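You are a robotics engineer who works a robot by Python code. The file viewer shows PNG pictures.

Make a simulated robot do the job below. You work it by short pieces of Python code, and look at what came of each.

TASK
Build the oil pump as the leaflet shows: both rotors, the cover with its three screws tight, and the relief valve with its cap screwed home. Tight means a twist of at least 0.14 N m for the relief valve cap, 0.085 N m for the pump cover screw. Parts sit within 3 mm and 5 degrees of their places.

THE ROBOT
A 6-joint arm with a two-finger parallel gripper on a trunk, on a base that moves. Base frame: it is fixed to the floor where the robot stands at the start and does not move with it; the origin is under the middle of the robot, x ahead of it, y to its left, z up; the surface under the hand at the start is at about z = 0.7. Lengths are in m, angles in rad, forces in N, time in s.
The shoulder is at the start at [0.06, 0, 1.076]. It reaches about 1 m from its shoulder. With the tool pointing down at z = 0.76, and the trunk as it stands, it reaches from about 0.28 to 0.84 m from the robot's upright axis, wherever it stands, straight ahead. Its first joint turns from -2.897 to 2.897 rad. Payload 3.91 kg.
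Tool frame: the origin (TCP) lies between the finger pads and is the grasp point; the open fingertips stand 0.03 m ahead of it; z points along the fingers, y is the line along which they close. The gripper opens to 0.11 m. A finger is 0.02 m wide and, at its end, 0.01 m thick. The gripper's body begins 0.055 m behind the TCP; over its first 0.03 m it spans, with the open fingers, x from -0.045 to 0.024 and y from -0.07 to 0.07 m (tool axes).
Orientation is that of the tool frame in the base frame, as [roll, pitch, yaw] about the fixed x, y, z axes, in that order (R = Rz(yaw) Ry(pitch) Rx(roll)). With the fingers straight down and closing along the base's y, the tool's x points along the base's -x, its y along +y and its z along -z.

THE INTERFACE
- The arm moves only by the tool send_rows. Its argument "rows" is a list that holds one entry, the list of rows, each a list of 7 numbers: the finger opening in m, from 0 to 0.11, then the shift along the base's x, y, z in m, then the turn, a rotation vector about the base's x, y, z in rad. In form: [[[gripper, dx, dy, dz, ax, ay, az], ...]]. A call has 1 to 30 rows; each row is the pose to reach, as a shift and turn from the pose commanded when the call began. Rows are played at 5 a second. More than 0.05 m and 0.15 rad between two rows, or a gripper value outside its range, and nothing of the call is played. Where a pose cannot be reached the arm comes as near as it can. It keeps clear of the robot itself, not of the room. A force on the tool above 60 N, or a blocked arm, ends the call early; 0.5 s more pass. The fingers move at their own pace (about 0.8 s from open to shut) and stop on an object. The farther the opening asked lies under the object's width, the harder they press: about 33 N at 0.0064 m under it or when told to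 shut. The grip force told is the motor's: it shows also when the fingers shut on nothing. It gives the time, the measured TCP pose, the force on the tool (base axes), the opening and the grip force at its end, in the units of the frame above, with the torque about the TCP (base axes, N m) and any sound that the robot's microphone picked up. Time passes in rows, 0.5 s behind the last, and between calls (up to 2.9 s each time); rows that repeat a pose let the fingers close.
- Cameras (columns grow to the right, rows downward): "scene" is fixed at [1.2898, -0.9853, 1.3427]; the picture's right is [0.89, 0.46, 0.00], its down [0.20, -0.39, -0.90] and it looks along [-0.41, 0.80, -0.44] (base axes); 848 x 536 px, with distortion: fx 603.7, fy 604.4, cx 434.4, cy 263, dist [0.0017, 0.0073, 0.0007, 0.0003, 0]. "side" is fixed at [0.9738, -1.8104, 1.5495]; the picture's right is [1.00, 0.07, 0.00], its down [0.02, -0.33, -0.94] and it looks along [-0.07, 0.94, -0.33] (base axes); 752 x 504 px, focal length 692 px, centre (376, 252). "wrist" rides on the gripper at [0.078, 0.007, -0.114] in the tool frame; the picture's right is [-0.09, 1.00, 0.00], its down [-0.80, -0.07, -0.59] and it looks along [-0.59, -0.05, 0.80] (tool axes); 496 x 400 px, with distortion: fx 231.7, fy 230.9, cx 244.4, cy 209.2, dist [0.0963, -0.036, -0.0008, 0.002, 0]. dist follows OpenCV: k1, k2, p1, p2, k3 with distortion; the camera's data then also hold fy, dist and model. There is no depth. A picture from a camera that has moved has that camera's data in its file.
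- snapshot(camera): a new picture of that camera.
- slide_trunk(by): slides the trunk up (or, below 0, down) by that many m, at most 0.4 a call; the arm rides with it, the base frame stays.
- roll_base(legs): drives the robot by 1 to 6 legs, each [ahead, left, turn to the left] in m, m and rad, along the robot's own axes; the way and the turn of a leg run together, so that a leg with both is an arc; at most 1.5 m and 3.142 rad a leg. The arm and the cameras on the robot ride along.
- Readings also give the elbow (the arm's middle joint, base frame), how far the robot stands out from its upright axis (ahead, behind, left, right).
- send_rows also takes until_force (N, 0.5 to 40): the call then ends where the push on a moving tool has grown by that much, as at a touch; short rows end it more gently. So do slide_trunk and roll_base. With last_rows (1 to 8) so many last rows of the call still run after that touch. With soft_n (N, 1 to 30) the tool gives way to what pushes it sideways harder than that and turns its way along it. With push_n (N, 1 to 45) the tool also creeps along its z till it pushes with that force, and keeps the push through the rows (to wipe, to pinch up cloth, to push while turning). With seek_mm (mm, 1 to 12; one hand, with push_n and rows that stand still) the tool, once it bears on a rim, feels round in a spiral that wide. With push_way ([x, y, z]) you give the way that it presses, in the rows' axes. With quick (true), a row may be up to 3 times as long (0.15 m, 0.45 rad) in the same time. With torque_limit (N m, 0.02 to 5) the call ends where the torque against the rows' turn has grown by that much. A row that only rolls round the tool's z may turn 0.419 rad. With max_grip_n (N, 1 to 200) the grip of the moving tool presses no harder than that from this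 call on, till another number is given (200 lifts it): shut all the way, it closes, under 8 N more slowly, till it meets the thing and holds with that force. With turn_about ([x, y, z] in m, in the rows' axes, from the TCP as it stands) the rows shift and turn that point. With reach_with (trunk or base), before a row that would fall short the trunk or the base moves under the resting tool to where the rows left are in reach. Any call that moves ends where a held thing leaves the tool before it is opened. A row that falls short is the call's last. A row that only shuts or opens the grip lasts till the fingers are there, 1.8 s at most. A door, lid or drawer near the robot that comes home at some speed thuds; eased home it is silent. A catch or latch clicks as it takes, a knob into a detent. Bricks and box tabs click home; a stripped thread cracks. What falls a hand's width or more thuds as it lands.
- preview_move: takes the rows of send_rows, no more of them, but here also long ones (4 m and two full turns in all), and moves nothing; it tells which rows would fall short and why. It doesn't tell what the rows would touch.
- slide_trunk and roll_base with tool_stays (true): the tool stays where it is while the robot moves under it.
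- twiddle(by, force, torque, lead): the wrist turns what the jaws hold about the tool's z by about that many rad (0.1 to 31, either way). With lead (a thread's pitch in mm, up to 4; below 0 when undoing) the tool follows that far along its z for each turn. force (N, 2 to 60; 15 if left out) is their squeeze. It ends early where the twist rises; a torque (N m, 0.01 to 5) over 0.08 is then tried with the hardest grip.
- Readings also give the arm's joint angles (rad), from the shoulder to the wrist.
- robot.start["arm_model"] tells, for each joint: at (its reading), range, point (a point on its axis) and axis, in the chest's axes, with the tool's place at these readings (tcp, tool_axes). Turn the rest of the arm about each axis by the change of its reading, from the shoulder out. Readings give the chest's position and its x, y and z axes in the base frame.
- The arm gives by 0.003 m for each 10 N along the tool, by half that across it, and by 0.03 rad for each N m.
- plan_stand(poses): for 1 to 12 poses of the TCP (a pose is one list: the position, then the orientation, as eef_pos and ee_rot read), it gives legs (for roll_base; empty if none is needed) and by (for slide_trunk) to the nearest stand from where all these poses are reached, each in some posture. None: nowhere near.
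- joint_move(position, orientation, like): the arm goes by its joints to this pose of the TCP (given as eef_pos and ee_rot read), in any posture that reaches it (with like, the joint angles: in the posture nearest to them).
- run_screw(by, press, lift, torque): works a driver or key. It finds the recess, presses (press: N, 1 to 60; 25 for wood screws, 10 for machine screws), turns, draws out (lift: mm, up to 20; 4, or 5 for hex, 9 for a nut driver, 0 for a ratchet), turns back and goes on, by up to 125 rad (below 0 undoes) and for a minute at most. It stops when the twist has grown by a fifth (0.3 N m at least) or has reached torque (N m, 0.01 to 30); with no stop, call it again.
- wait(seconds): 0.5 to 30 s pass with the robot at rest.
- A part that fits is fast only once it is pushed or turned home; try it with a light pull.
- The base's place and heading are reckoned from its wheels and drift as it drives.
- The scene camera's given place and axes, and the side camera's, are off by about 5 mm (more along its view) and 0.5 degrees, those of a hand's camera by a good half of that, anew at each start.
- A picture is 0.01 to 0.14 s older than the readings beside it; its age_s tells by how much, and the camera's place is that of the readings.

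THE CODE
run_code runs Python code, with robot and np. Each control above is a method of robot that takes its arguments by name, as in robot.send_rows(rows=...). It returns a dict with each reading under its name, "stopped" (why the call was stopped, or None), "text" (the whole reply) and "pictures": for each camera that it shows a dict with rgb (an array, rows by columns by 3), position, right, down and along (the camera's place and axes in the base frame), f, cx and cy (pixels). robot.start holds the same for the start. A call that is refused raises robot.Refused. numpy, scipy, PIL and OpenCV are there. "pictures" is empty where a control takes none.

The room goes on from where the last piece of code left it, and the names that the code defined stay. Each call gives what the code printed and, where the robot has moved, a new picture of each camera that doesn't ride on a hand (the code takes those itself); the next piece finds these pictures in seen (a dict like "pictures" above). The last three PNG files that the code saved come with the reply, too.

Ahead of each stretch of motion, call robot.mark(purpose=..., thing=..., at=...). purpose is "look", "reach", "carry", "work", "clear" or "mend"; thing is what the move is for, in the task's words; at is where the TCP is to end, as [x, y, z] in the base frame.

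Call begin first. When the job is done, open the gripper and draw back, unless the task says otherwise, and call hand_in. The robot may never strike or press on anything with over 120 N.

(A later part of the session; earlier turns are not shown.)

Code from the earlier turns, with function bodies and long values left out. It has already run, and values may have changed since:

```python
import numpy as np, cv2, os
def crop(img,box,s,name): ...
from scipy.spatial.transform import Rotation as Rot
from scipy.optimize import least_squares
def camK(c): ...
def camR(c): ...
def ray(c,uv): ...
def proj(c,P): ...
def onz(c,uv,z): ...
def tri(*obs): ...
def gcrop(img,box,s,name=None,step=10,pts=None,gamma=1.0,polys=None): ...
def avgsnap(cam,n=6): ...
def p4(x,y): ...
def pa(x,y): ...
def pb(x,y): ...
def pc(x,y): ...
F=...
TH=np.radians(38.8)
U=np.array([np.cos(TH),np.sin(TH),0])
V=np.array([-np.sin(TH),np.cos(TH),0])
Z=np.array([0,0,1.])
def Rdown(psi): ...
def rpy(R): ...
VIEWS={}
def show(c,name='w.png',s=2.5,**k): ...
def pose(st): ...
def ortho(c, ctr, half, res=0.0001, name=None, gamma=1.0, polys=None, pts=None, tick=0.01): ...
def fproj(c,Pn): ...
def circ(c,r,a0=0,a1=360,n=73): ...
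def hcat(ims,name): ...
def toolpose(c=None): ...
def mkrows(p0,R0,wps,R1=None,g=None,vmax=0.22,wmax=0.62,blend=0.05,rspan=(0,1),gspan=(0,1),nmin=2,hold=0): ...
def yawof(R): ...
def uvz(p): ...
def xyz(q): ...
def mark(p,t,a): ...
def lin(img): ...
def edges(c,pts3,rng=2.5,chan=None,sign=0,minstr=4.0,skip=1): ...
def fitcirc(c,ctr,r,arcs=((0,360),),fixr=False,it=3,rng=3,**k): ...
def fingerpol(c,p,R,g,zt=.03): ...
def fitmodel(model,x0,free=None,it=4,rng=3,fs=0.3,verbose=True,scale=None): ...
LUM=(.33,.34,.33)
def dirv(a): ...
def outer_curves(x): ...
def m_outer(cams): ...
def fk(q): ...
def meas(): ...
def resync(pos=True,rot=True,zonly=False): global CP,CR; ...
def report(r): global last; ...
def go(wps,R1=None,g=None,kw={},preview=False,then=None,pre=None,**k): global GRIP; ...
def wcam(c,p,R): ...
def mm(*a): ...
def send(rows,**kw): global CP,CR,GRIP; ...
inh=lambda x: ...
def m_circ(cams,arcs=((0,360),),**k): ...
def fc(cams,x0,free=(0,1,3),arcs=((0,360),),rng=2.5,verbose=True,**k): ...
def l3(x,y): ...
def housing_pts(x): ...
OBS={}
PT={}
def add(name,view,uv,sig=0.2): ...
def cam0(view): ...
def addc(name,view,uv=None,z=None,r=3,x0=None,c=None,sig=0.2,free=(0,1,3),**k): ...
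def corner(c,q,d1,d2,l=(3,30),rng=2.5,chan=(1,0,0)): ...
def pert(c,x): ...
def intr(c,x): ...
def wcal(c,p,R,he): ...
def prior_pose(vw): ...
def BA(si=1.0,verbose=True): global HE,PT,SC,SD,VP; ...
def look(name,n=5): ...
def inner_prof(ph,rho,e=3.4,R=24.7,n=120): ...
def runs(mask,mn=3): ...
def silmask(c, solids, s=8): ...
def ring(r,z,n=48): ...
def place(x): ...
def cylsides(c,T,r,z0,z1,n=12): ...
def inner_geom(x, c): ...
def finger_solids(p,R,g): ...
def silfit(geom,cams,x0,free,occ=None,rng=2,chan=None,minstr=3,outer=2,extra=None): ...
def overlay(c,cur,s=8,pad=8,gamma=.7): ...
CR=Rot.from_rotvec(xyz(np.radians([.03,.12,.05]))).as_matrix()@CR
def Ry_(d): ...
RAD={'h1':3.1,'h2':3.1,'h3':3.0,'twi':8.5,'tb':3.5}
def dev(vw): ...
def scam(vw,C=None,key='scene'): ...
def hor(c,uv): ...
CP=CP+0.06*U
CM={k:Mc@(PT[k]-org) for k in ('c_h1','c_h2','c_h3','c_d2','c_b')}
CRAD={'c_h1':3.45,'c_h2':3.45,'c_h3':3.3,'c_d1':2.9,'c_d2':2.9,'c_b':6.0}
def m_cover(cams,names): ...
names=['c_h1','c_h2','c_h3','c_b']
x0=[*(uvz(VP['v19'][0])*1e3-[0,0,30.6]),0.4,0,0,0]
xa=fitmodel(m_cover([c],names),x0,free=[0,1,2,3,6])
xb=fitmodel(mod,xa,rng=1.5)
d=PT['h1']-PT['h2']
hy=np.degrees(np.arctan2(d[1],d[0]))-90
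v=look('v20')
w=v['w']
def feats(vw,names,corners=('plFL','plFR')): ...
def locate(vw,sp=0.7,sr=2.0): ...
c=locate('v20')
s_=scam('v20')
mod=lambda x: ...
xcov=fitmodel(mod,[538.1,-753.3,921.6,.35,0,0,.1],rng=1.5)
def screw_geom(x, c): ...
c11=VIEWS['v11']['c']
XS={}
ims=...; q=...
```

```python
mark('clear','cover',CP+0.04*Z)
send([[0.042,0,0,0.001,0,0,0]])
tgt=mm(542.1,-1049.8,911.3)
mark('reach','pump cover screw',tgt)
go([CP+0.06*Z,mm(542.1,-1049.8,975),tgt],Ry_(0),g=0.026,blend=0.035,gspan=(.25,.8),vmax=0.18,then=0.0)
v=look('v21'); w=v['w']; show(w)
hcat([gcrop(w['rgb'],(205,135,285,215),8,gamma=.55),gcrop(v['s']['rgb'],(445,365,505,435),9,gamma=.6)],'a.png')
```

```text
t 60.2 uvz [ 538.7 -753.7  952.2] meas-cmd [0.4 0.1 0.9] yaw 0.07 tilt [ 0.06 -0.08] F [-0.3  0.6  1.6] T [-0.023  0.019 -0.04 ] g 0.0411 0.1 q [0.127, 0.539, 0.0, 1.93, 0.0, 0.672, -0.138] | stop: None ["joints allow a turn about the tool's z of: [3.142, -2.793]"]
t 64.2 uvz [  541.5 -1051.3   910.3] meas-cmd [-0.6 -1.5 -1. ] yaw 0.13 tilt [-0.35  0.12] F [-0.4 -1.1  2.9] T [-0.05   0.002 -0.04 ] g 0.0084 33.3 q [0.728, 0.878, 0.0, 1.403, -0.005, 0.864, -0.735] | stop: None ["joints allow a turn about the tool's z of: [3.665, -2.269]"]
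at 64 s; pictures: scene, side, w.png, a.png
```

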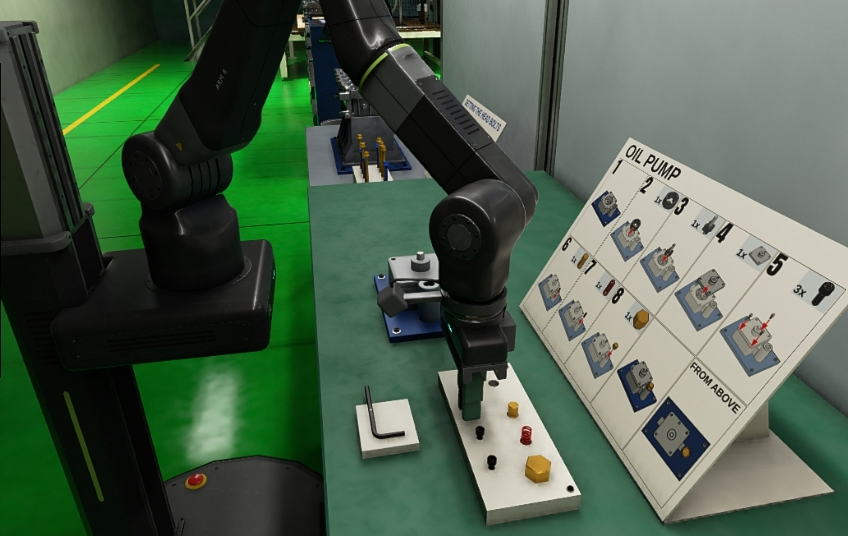

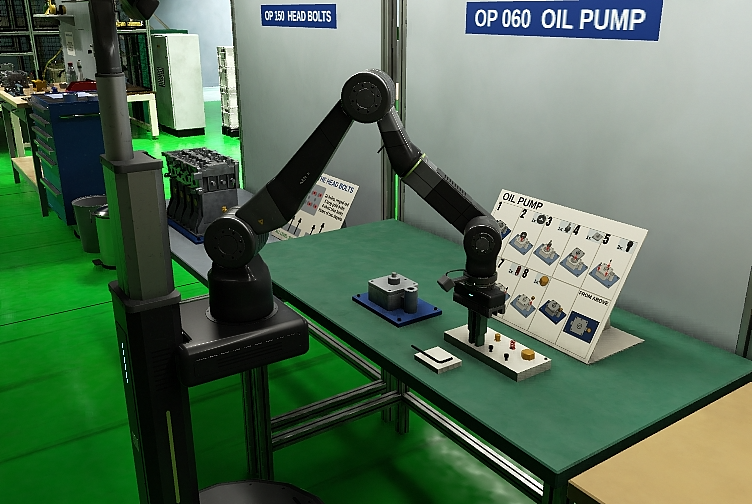

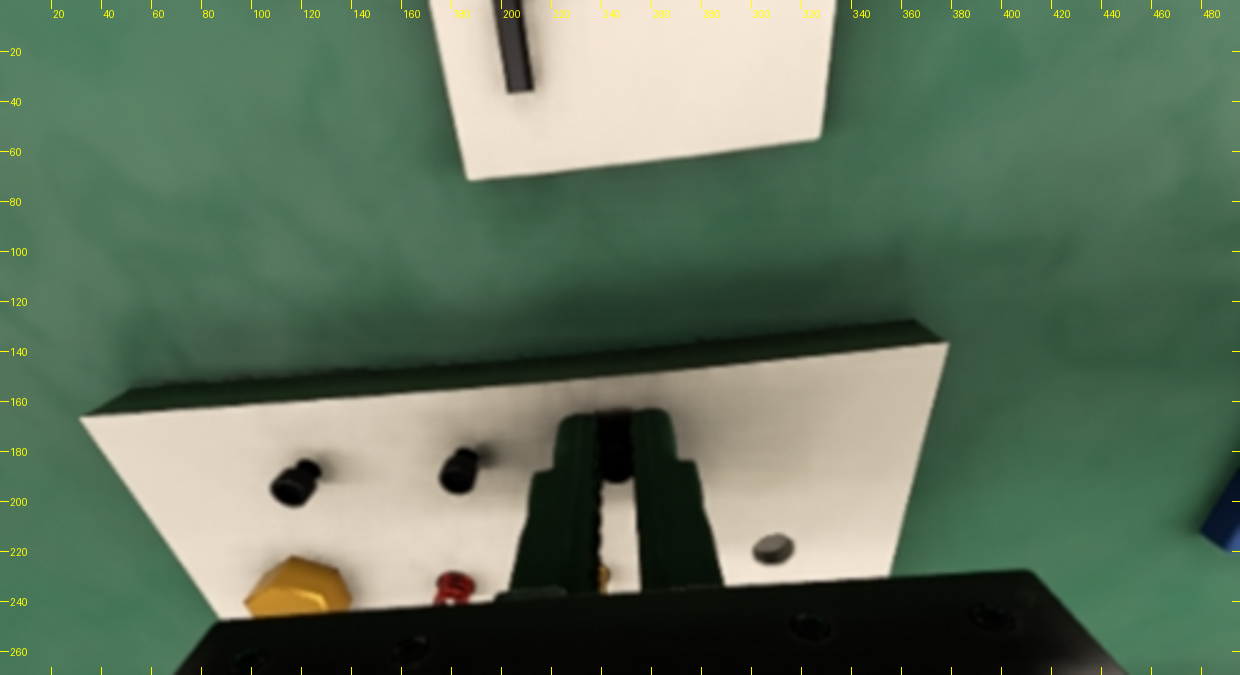

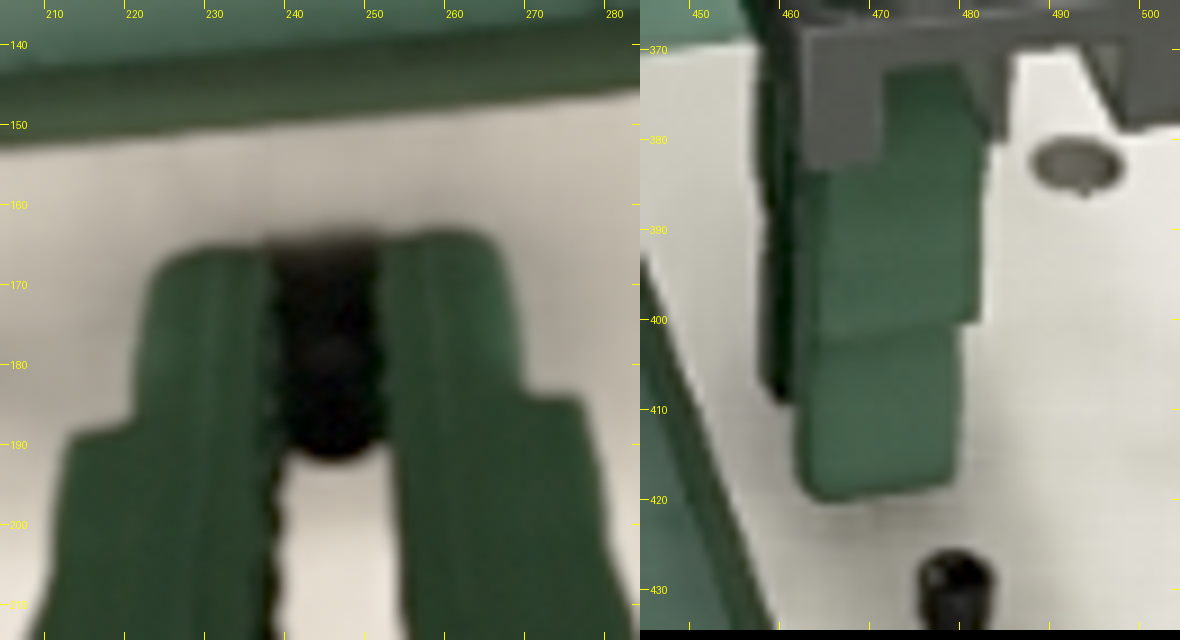

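```python
feats('v21',[],corners=('trFL','trFR')); c=locate('v21')
for k in ('s2','s3'): silfit(screw_geom,[c,SC],XS[k],free=[0,1,2],chan=LUM)
HOLE={k:(uvz(place(xcov)(CM['c_'+k]))[:2]*1e3+PT[k][:2])/2 for k in('h1','h2','h3')}; print(HOLE)
h=HOLE['h1']
mark('carry','pump cover screw',mm(*h,952))
go([CP+0.08*Z,mm(*h,994),mm(*h,969)],Ry_(0),vmax=0.17,blend=0.04)
v=look('v22'); w=v['w']; show(w)
hcat([gcrop(w['rgb'],(205,135,285,215),8,gamma=.55),gcrop(v['s']['rgb'],(370,220,420,275),12,gamma=.6)],'a.png')
gcrop(v['d']['rgb'],(350,250,400,295),12,'b.png',gamma=.6)
```

```text
no corner trFL
cost 0.2 v21 true-cmd [-0.41 -1.07 -0.42] [0.06 0.2  0.07]
fit [  542.66 -1094.51   891.86     0.       0.       0.       4.62     5.46     3.31    12.31] n 218 med 0.146 sd [0.04 0.03 0.08]
fit [  542.89 -1139.77   892.12     0.       0.       0.       4.62     5.47     3.37    12.34] n 221 med 0.154 sd [0.04 0.04 0.06]
{'h1': array([ 500.7021, -713.2647]), 'h2': array([ 501.2689, -787.4286]), 'h3': array([ 576.1148, -749.702 ])}
t 67.8 uvz [ 499.1 -712.4  968.8] meas-cmd [-1.6  0.8 -0.2] yaw 0.14 tilt [-0.33  0.13] F [-0.6  0.4 -0.6] T [-0.022  0.005  0.02 ] g 0.0085 33.1 q [0.019, 0.422, 0.0, 2.049, 0.003, 0.675, -0.031] | stop: None ["joints allow a turn about the tool's z of: [2.967, -2.967]"]
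at 68 s; pictures: scene, side, w.png, a.png, b.png
```

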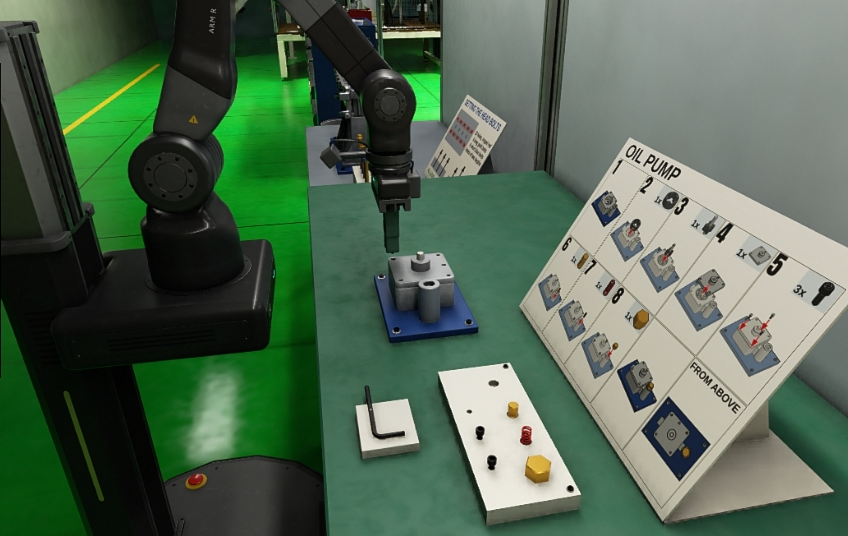

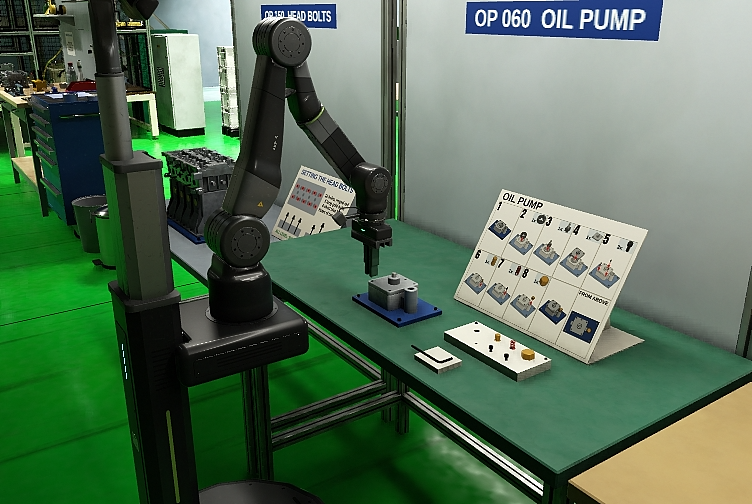

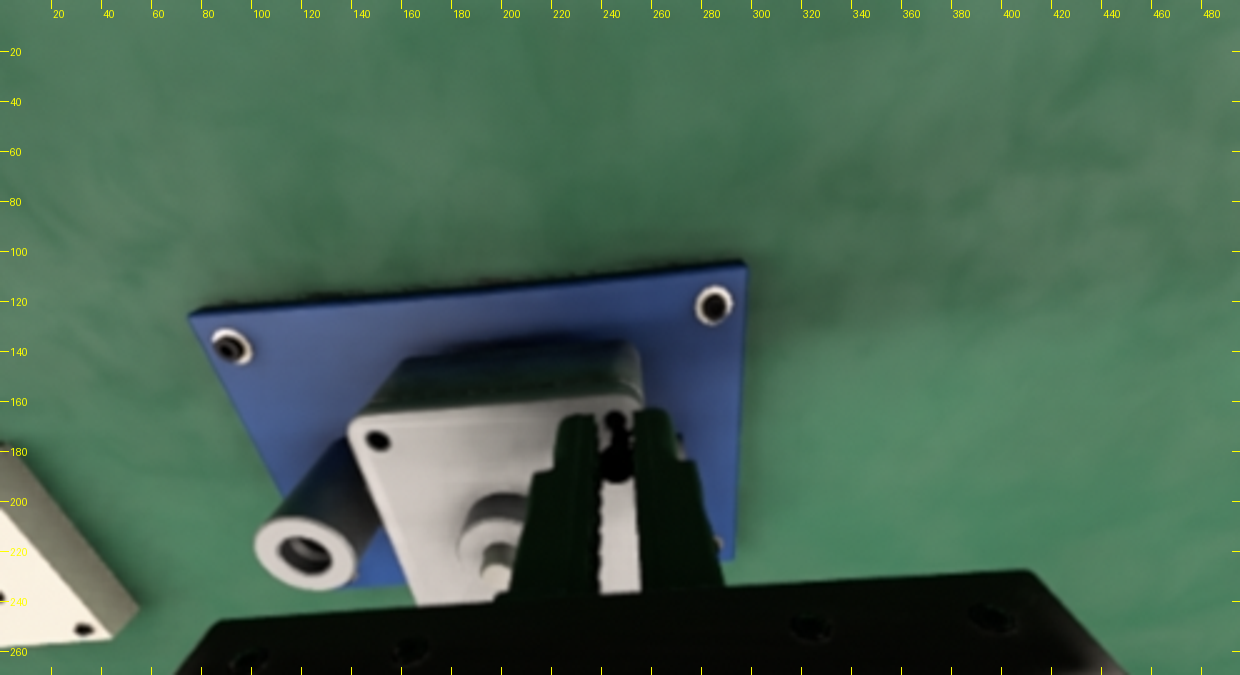

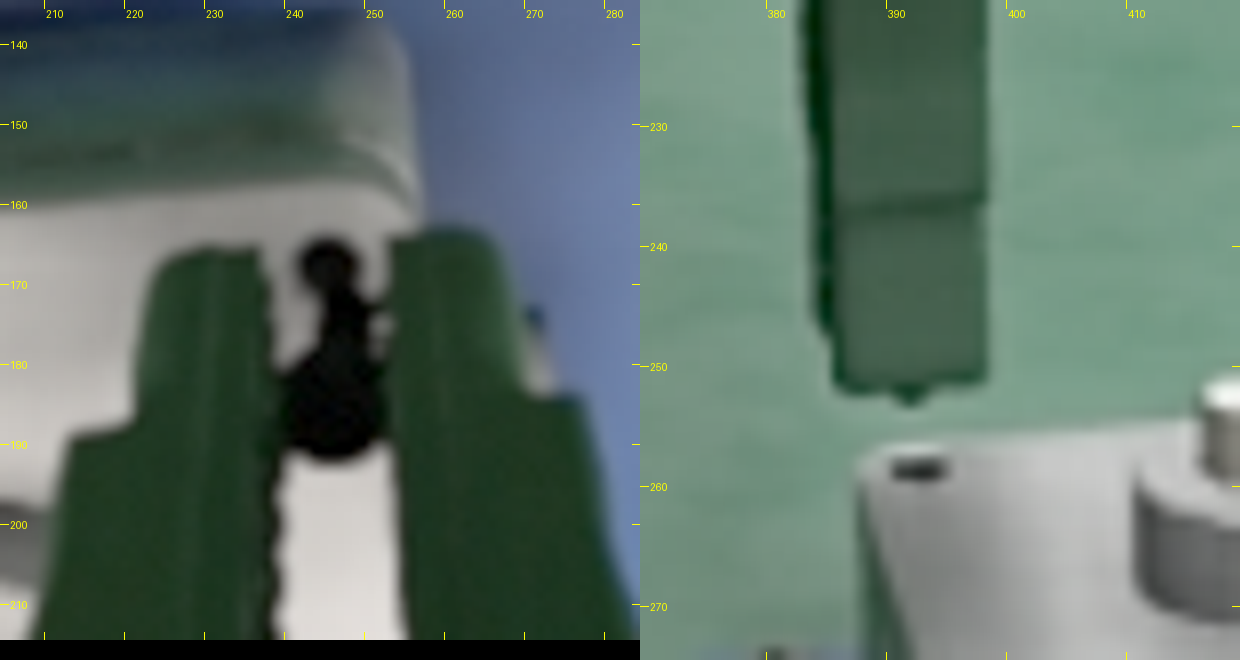

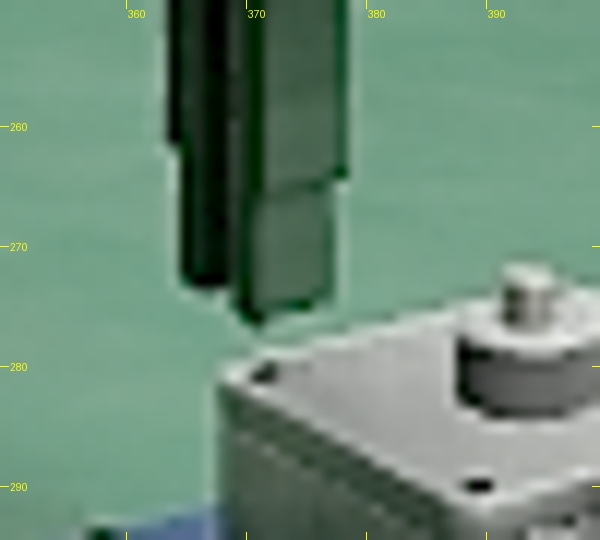

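```python
for k in ('h1','h2','h3','d1','d2'): PT['k'+k]=uvz(place(xcov)(CM['c_'+k]))*1e3; RAD['k'+k]=CRAD['c_'+k]
feats('v22',['wA','wB','kh2','tb']); addc('twi','v22',x0=[*PT['twi'],8.5],sig=.2); c=locate('v22'); s_=scam('v22')
p,R=VP['v22']; print('TCP',uvz(p)*1e3,'axis at 40',uvz(p+R@[0,0,.04])*1e3)
q21=VP['v21'][1].T@(mm(XS['s1'][:3])-VP['v21'][0]); print('in hand at pick',q21*1e3)
top=uvz(p+R@q21)*1e3
a=fc(c,[*top,4.4],arcs=((-60,60),),free=(0,1),rng=1.5); print('head in hand',R.T@(mm(a[:3])-p)*1e3)
a2=fc(c,[*PT['kh1'],3.2],arcs=((80,300),),free=(0,1,3),rng=1.5)
xs=np.array([*a[:3],0,0,0,4.4,5.3,2.5,21])
ims=[]
for cc,box,s in ((c,(230,155,262,198),18),(s_,(380,240,405,265),24)):
    ims.append(gcrop(cc['rgb'],box,s,gamma=.5,polys=[fproj(cc,q) for q in screw_geom(xs,cc)[1]]+[fproj(cc,circ(mm(PT['kh1']),.0034))]))
hcat(ims,'a.png')
print((s_['rgb']-VIEWS['v15']['scene']['rgb'])[250:256,386:399,1].round(0))
```

```text
wA v22 [ 485.8  -677.45  871.91    6.43]
wB v22 [ 486.42 -850.82  871.82    6.32]
kh2 v22 [ 502.87 -788.    921.44    3.5 ]
tb v22 [ 611.86 -977.35  880.28    3.5 ]
twi v22 [ 539.67 -822.1   929.45    8.13]
cost 9.3 v22 true-cmd [-1.45  0.03  0.04] [0.15 0.2  0.11]
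TCP [ 499.2539 -713.233   969.0352] axis at 40 [ 499.1148 -713.1264  929.0356]
in hand at pick [-0.4492  1.0575 18.847 ]
fit [ 500.69 -713.4   950.19    4.4 ] n 8 med 0.071 sd [0.12 0.18]
head in hand [-1.4994 -0.2171 18.8399]
fit [ 500.49 -713.61  921.2     3.31] n 14 med 0.07 sd [0.16 0.09 0.1 ]
[[-82. -70. -64. -62. -61. -61. -64. -62. -63. -64. -65. -64. -60.]
 [-82. -78. -71. -69. -71. -70. -70. -71. -72. -70. -72. -71. -53.]
 [-43. -71. -77. -68. -65. -83. -88. -80. -50. -30. -30. -23.  -9.]
 [ -1.  -9.  -9.  -6.  -4. -44. -73. -45.  -2.   8.   5.   8.   8.]
 [ -1.   3.   4.   5.   6.   6.   6.   7.   7.   5.   6.   4.   5.]
 [ -3.  -0.   0.   1.   2.   2.   2.   1.  -1.   0.   1.   1.   0.]]
at 68 s; pictures: a.png
```

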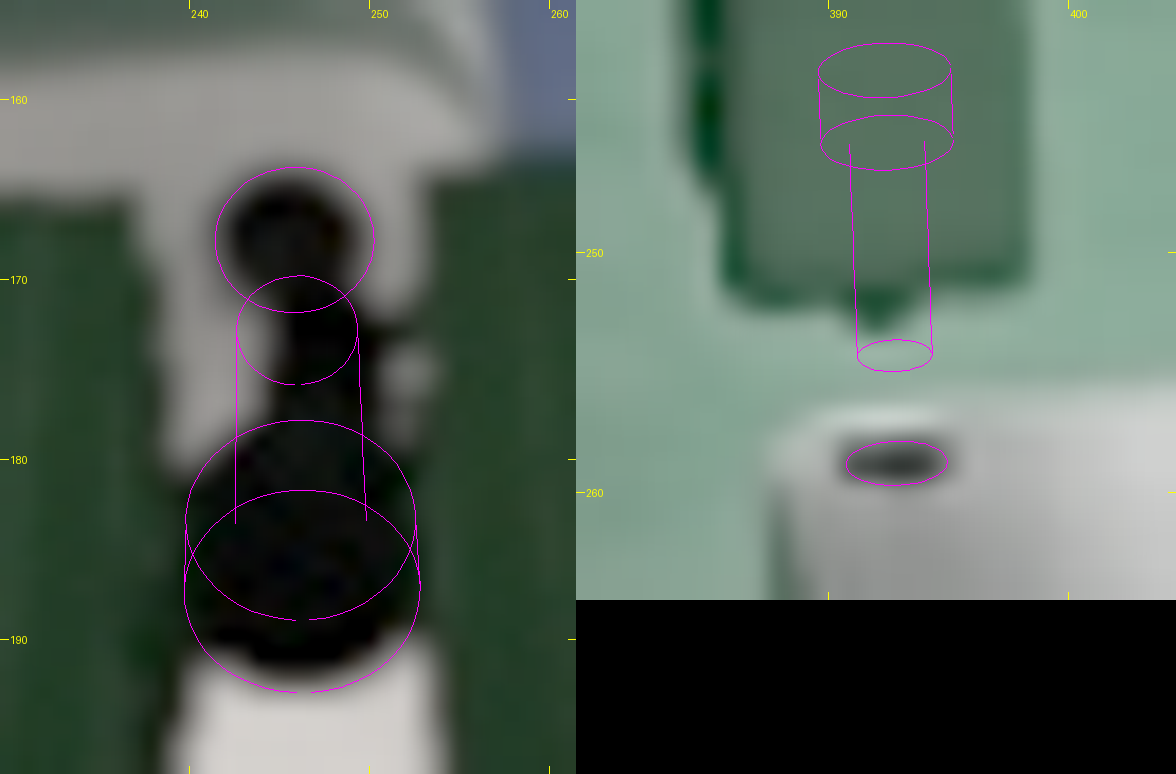

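```python
q=uvz(CP)*1e3
r=go([mm(q[0]+.9,q[1]-.8,963),mm(q[0]+.9,q[1]-.8,957),mm(q[0]+.7,q[1]-.3,952.6)],vmax=0.012,blend=0.001,kw=dict(until_force=4))
v=look('v23'); w=v['w']; i1=gcrop(w['rgb'],(215,145,275,215),8,gamma=.55)
ims=[i1]
if not r['stopped']:
    send([[0.017,0,0,0,0,0,0]])
    v=look('v24'); w=v['w']; ims+=[gcrop(w['rgb'],(215,145,275,215),8,gamma=.55),gcrop(v['d']['rgb'],(355,255,390,295),12,gamma=.6)]
hcat(ims,'a.png')
```

```text
t 70.2 uvz [ 500.1 -712.6  954.4] meas-cmd [-1.3  1.   1.8] yaw 0.12 tilt [-0.3  0.1] F [ 0.  -0.3  0.8] T [0.014 0.002 0.01 ] g 0.0085 32.9 q [0.019, 0.468, 0.0, 2.058, 0.002, 0.621, -0.033] | stop: None ["joints allow a turn about the tool's z of: [2.967, -2.967]"]
t 70.7 uvz [ 500.3 -712.5  954.6] meas-cmd [-1.1  1.1  2. ] yaw 0.19 tilt [-0.12  0.01] F [ 0.4  0.6 -0.7] T [-0.026  0.047  0.03 ] g 0.0176 0.1 q [0.019, 0.466, 0.0, 2.061, 0.002, 0.616, -0.031] | stop: None ['mean force: [-0.27, -0.26, 0.29]', "joints allow a turn about the tool's z of: [2.967, -2.967]"]
at 71 s; pictures: scene, side, a.png
```

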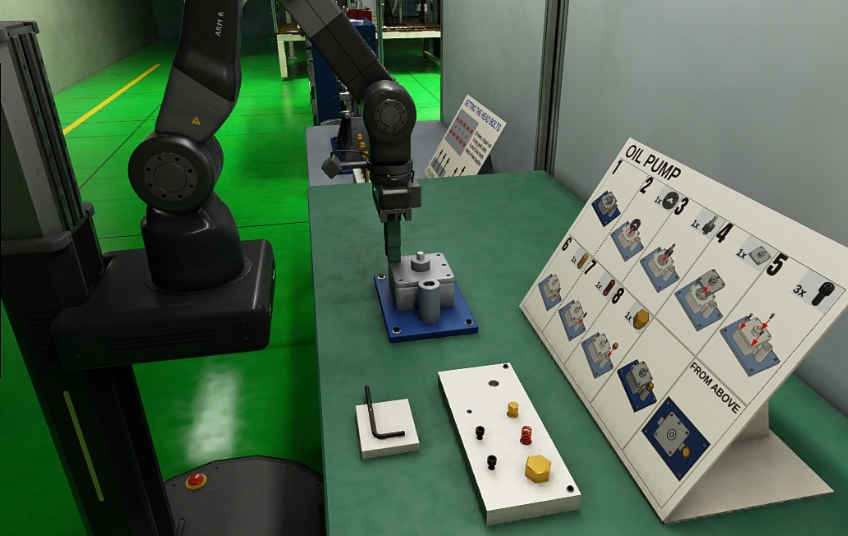

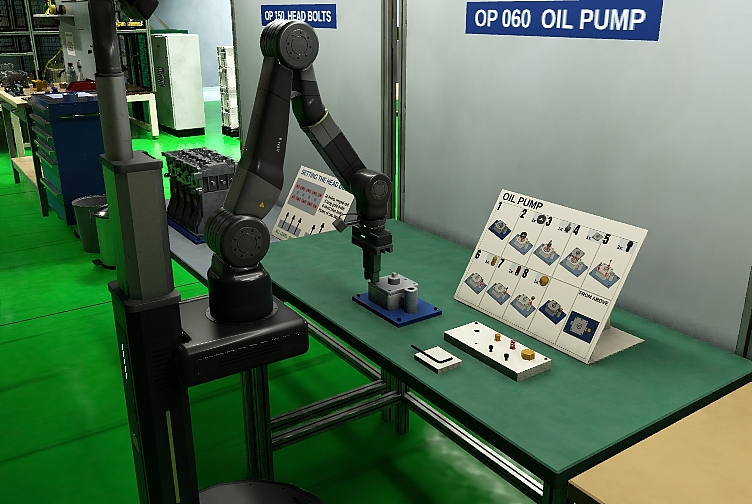

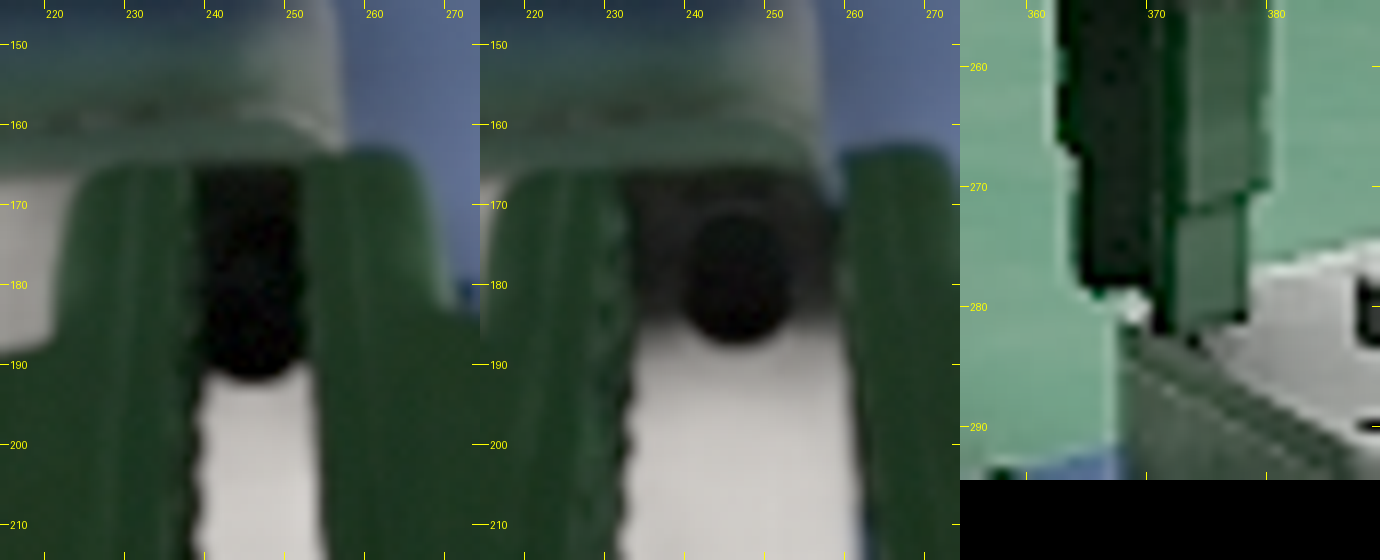

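```python
import io,contextlib
def quiet(f,*a,**k):
    with contextlib.redirect_stdout(io.StringIO()): return f(*a,**k)
def loc(vw,names=('wA','wB','kh2','twi'),corners=('plFL','plFR')):
    quiet(feats,vw,names,corners); c=locate(vw); p,R=VP[vw]
    print('TCP',(uvz(p)*1e3).round(2),'tips',(uvz(p+R@[0,0,.03])*1e3).round(2),'tilt',np.degrees(uvz(R[:,2])[:2]).round(2)); return c
c=loc('v24')
def head_model(c,arcs=((-75,75),)):
    return lambda x:[(c,circ(mm(x[:3]),x[3]/1e3,a,b,14),dict(chan=LUM,minstr=1)) for a,b in arcs]
xh=fitmodel(head_model(c),[*HOLE['h1'],929.5,4.15],free=[1,2],rng=2)
xl=fitmodel(head_model(c,((110,250),)),[*HOLE['h1'],924.5,4.15],free=[1,2],rng=2)
gcrop(c['rgb'],(225,155,270,200),16,'a.png',gamma=.4,polys=[fproj(c,circ(mm(x[:3]),x[3]/1e3)) for x in (xh,xl)])
```

```text
cost 12.9 v24 true-cmd [-1.    0.01  1.58] [0.11 0.   0.17]
TCP [ 500.4  -713.56  954.18] tips [ 500.4  -713.5   924.18] tilt [-0.    0.11]
fit [ 500.7  -713.25  931.99    4.15] n 14 med 0.145 sd [0.14 0.18]
fit [ 500.7  -713.32  922.1     4.15] n 14 med 0.07 sd [0.12 0.18]
at 71 s; pictures: a.png
```

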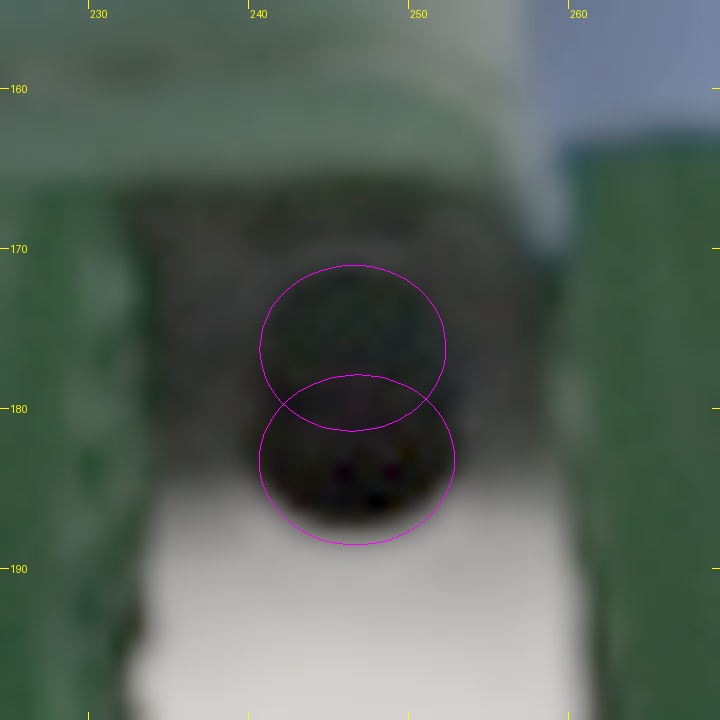

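```python
mark('work','pump cover screw',mm(*HOLE['h1'],952))
r=robot.twiddle(by=12.5,force=15,torque=0.12,lead=0.7); report(r); print(r['text'])
CP_old,CR_old=CP.copy(),CR.copy(); resync(); GRIP=r['grip_width']
v=look('v25'); v['wcp']=0.01; w=v['w']; show(w)
hcat([gcrop(w['rgb'],(215,145,275,215),8,gamma=.5),gcrop(v['s']['rgb'],(370,225,420,275),11,gamma=.6)],'a.png')
```

```text
t 101.8 uvz [ 501.9 -713.1  952.9] meas-cmd [0.5 0.5 0.3] yaw 3.38 tilt [-0.92  0.11] F [-0.8  0.1  0.4] T [ 0.006  0.008 -0.01 ] g 0.0156 0.0 q [0.017, 0.475, 0.0, 2.051, 0.002, 0.635, -0.087] | stop: None ['mean force: [-0.67, -0.06, 0.35]', 'fingers rolled: 12.497', 'strokes: 6']
time: 101.8
eef_pos: [0.8382, -0.2415, 0.9529]
ee_rot: [3.139, -0.017, -2.407]
ft_force: [-0.7, -0.4, 0.4]
mean force: [-0.67, -0.06, 0.35]
torque: [0.0, 0.01, -0.01]
grip_width: 0.0156
grip_force: 0.0
joint angles: [0.017, 0.475, 0.0, 2.051, 0.002, 0.635, -0.087]
elbow: [0.6709, -0.2851, 1.4815]
trunk travel left (down, up): [-0.491, 0.049]
robot x, y, heading: [0.4973, -0.4189, 0.667]
stands out: [0.428, 0.28, 0.28, 0.28]
chest position: [0.5001, -0.4174, 1.0749]
chest axes: [[0.7851, 0.6194, -0.0006], [-0.6194, 0.7851, 0.0001], [0.0005, 0.0003, 1.0]]
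fingers rolled: 12.497
strokes: 6
at 102 s; pictures: scene, side, w.png, a.png
```

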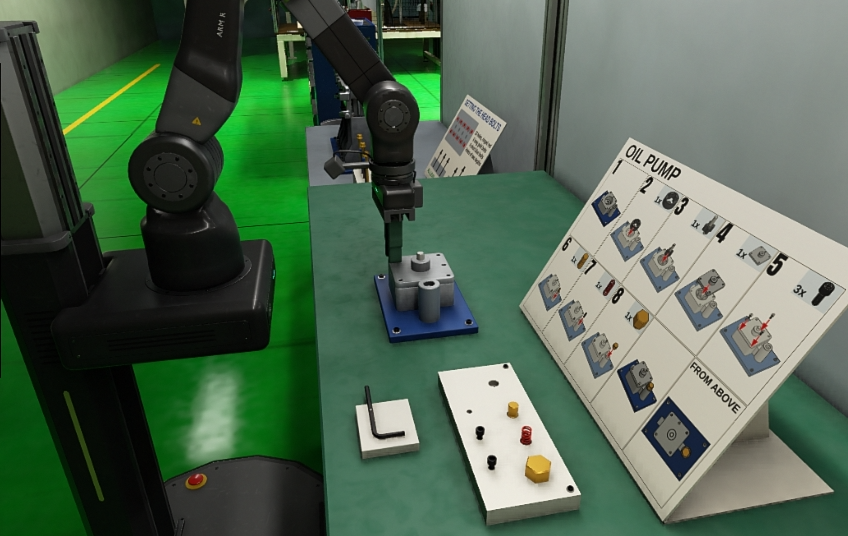

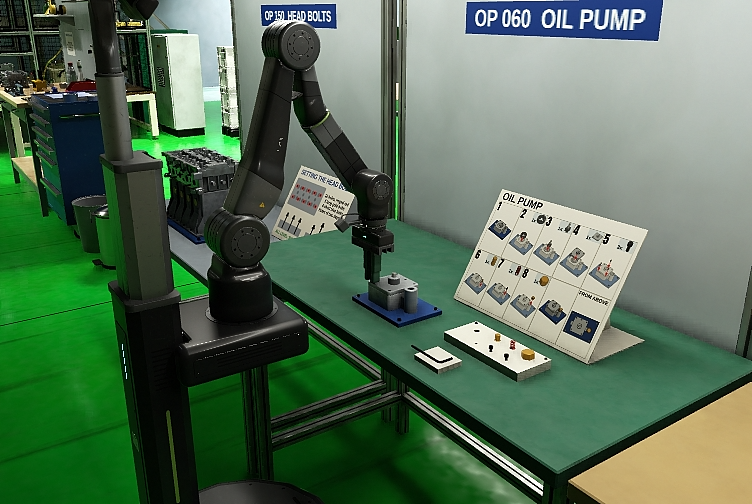

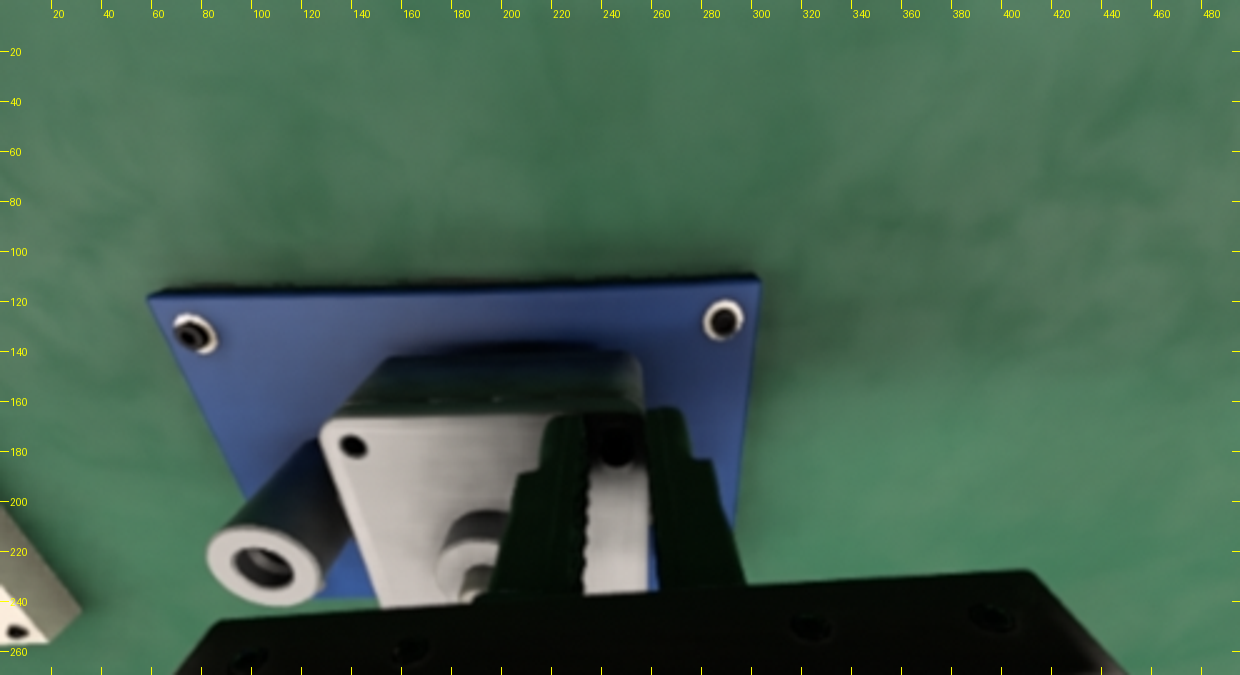

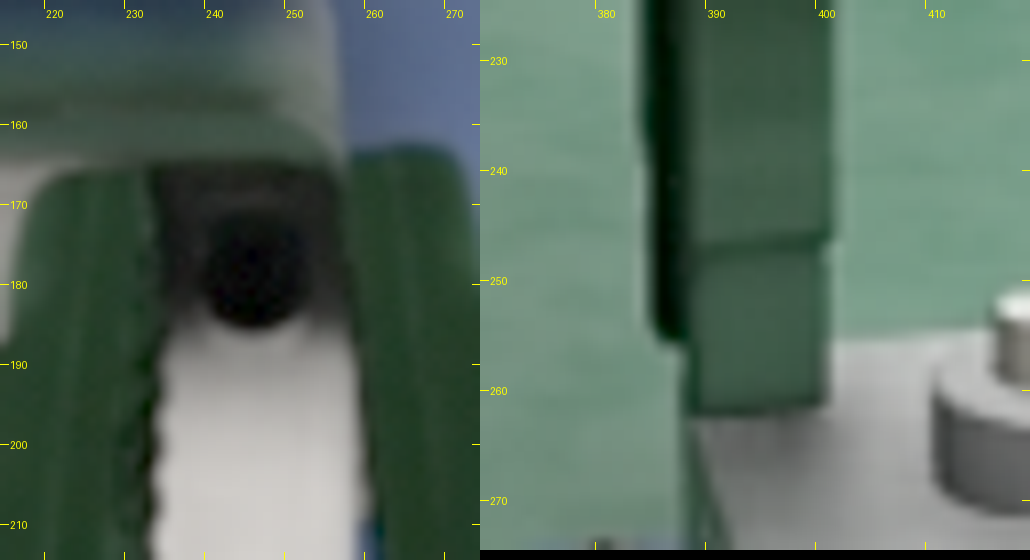

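```python
c=loc('v25',names=('wA','wB','kh2','tb'))
def lincam(c):
    d={k:x for k,x in c.items() if k!='_sp'}; d['rgb']=255*(np.clip(c['rgb'],0,255)/255)**0.6; return d
for vw in ('v24','v25'):
    cc=lincam(VIEWS[vw]['c'])
    xh=fitmodel(head_model(cc,((-60,60),)),[*HOLE['h1'],929.5,4.25],free=[1,2],rng=2)
    xl=fitmodel(head_model(cc,((120,240),)),[*HOLE['h1'],923.5,4.25],free=[1,2],rng=2)
hcat([gcrop(VIEWS[vw]['c']['rgb'],(225,155,270,200),14,gamma=.4,polys=[fproj(VIEWS[vw]['c'],circ(mm(*HOLE['h1'],z),.00425)) for z in (921.3,926.6)]) for vw in ('v24','v25')],'a.png')
```

```text
cost 12.0 v25 true-cmd [-0.06 -0.23  0.22] [ 0.04 -0.1   0.03]
TCP [ 501.87 -713.34  953.14] tips [ 501.45 -713.26  923.15] tilt [-0.82  0.15]
fit [ 500.7  -713.27  931.01    4.25] n 14 med 0.084 sd [0.12 0.14]
fit [ 500.7  -713.31  922.47    4.25] n 14 med 0.053 sd [0.12 0.16]
fit [ 500.7  -713.32  929.18    4.25] n 14 med 0.097 sd [0.13 0.16]
fit [ 500.7  -713.48  922.39    4.25] n 14 med 0.07 sd [0.14 0.2 ]
at 102 s; pictures: a.png
```

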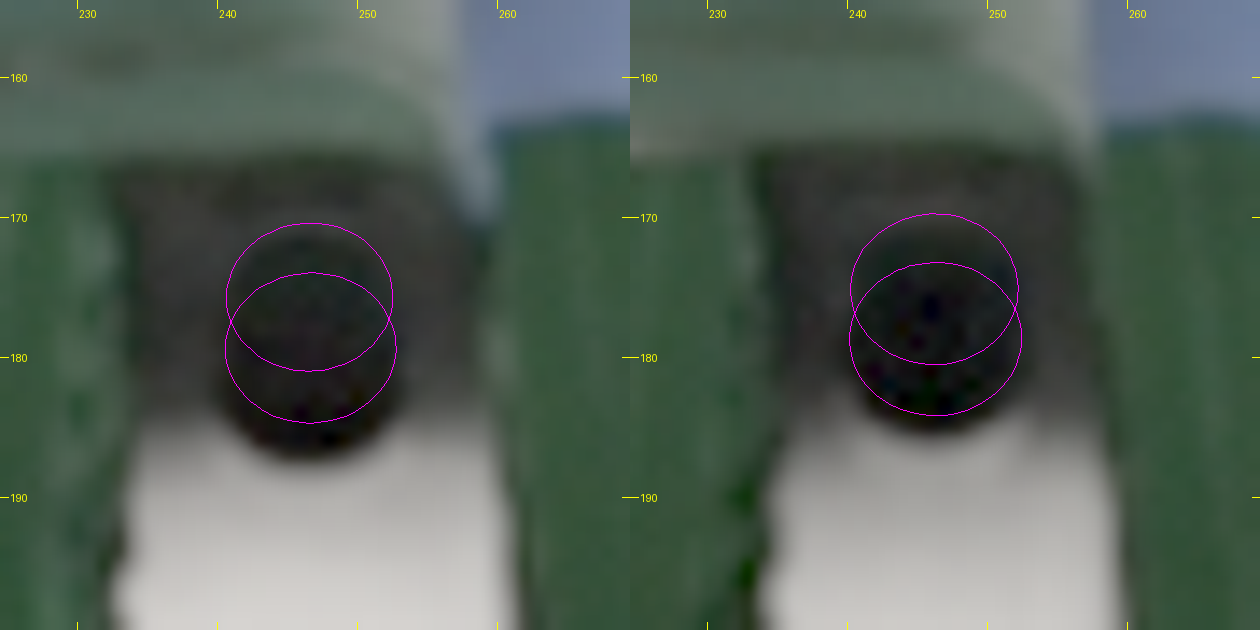

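```python
def recentre(vw,uv,ztip,yaw=None,g=None):
    global CP,CR
    CP,CR=VP[vw][0].copy(),VP[vw][1].copy()
    y=np.degrees(yawof(CR)-TH) if yaw is None else yaw
    return go(mm(*uv,ztip+30),Ry_(y),g=g,vmax=0.02)
def twid(name,**k):
    global GRIP
    r=robot.twiddle(**k); report(r); resync(); GRIP=r['grip_width']
    v=look(name); v['wcp']=0.01
    return v
def headz(vw,h,z0=927.5):
    cc=lincam(VIEWS[vw]['c']); y=np.degrees(yawof(VP[vw][1])-TH)
    return fitmodel(head_model(cc,((y-60,y+60),)),[*HOLE[h],z0,4.25],free=[2],rng=2)
recentre('v25',HOLE['h1'],922.9)
v=twid('v26',by=22,force=15,torque=0.12,lead=0.3); w=v['w']; show(w)
hcat([gcrop(w['rgb'],(215,145,275,215),8,gamma=.5),gcrop(v['s']['rgb'],(370,225,420,275),11,gamma=.6)],'a.png')
```

```text
t 102.4 uvz [ 500.9 -712.7  951.9] meas-cmd [ 0.2  0.6 -1. ] yaw 3.45 tilt [-0.29 -0.12] F [-0.5 -0.5 -0.1] T [-0.006 -0.008  0.01 ] g 0.0156 0.1 q [0.016, 0.471, 0.0, 2.061, -0.002, 0.613, -0.082] | stop: None ["joints allow a turn about the tool's z of: [2.967, -2.793]"]
t 145.5 uvz [ 500.3 -713.3  952.5] meas-cmd [-0.4 -0.1 -0.4] yaw -9.6 tilt [-0.45 -0.27] F [ 0.4 -0.2  0.4] T [ 0.022 -0.005 -0.01 ] g 0.0163 0.1 q [0.014, 0.469, 0.0, 2.061, -0.007, 0.62, 0.15] | stop: it turns too hard, or the strokes slip, at about 0.12 N m ['mean force: [0.35, 0.4, 0.46]', 'fingers rolled: 13.561', 'strokes: 8', 'stopped: it turns too hard, or the strokes slip, at about 0.12 N m']
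at 146 s; pictures: scene, side, w.png, a.png
```

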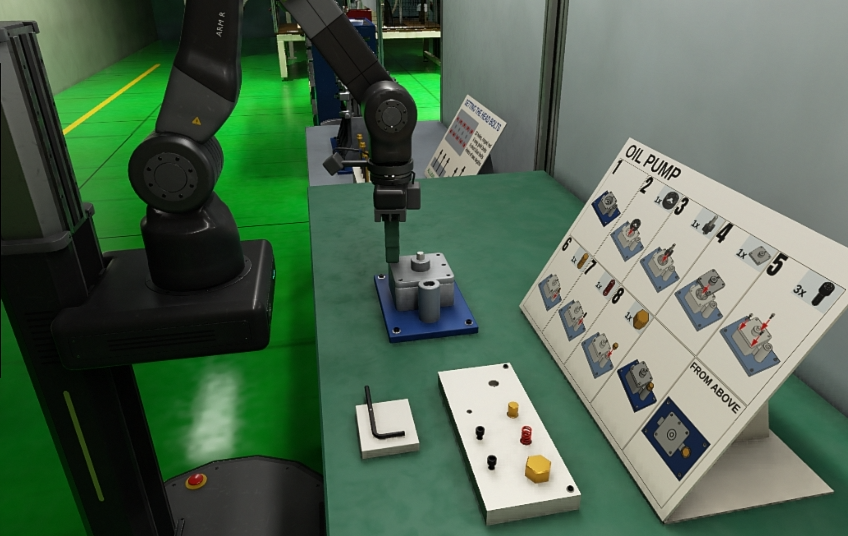

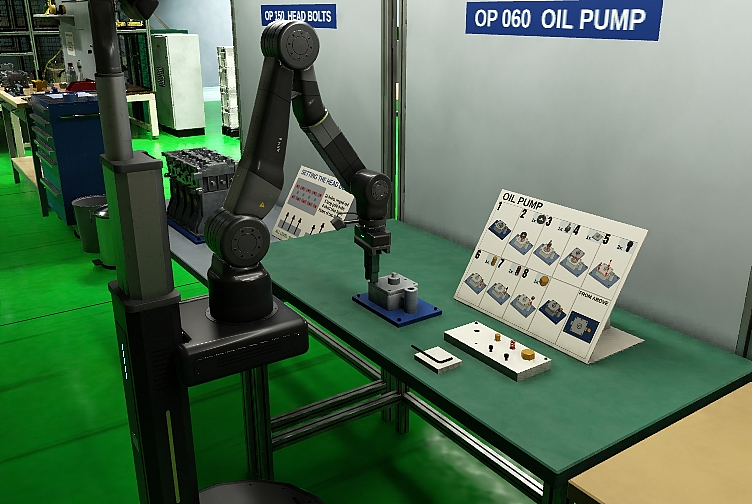

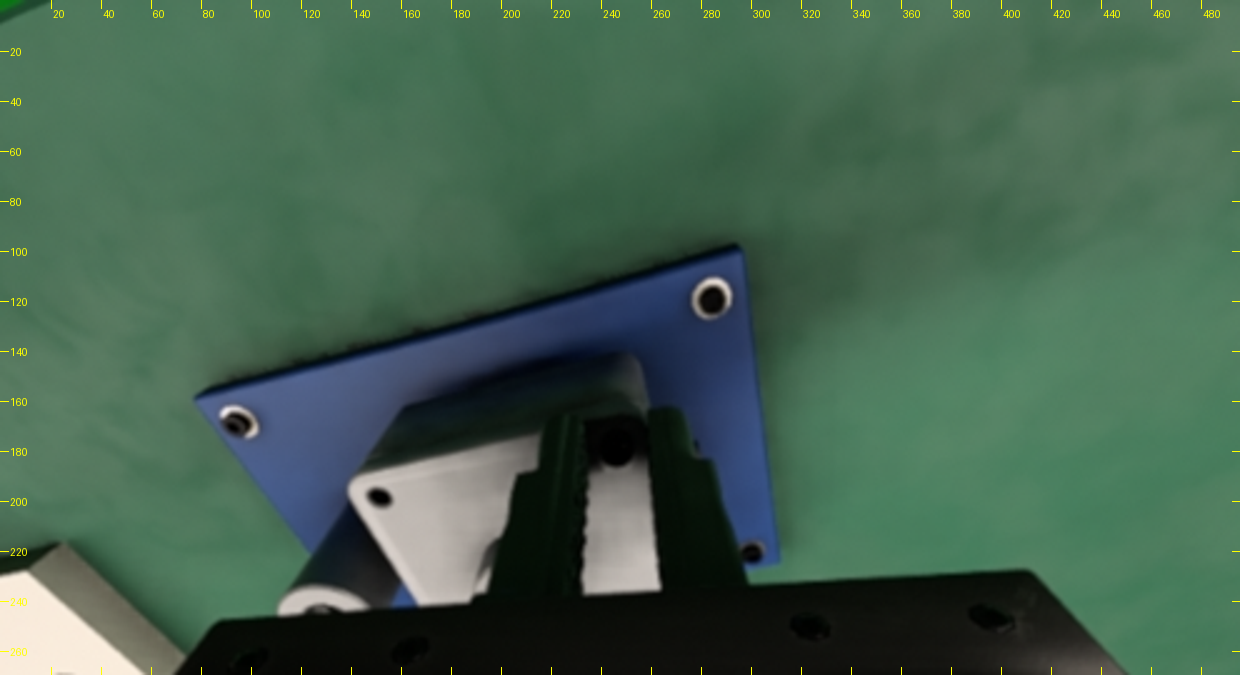

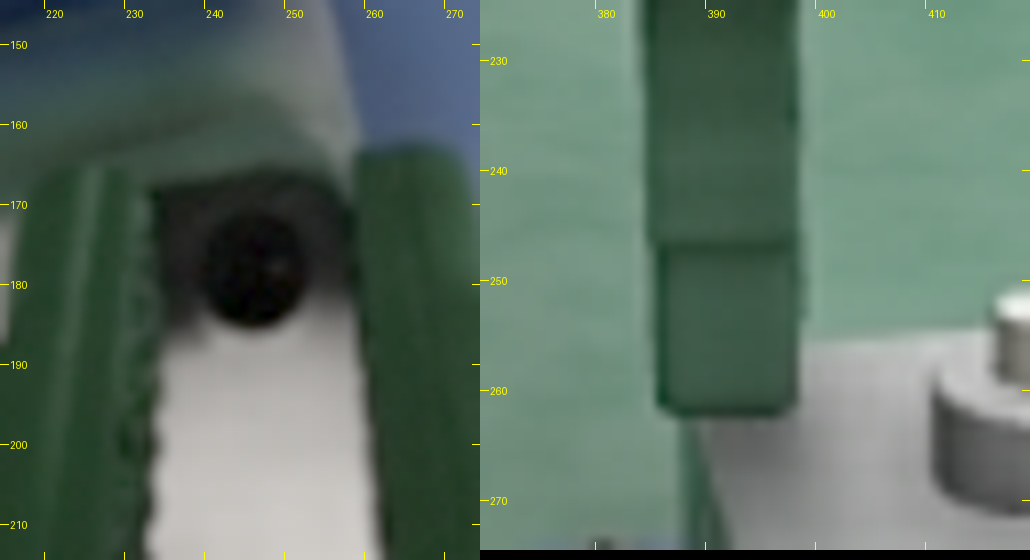

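```python
c=loc('v26',names=('wA','wB','kh2'))
for vw in ('v24','v25','v26'): headz(vw,'h1',929)
hcat([gcrop(VIEWS[vw]['c']['rgb'],(225,155,270,200),14,gamma=.4,polys=[fproj(VIEWS[vw]['c'],circ(mm(*HOLE['h1'],z),.00425)) for z in (921.3,926.6)]) for vw in ('v25','v26')],'a.png')
# same edge on the tray's screws, whose height is known
cc=lincam(VIEWS['v21']['c'])
for k in('s2','s3'): fitmodel(head_model(cc,((-90,30),)),[*XS[k][:3],4.25],free=[2],rng=2)
```

```text
cost 15.3 v26 true-cmd [0.49 0.3  0.47] [ 0.12 -0.01  0.04]
TCP [ 500.8  -713.04  952.98] tips [ 500.57 -713.12  922.98] tilt [-0.44 -0.15]
fit [ 500.7  -713.26  931.01    4.25] n 14 med 0.088 sd [0.14]
fit [ 500.7  -713.26  929.19    4.25] n 14 med 0.131 sd [0.16]
fit [ 500.7  -713.26  927.19    4.25] n 14 med 0.071 sd [0.14]
fit [  542.33 -1094.81   891.99     4.25] n 14 med 0.293 sd [0.2]
fit [  542.65 -1139.84   892.15     4.25] n 14 med 0.097 sd [0.1]
at 146 s; pictures: a.png
```

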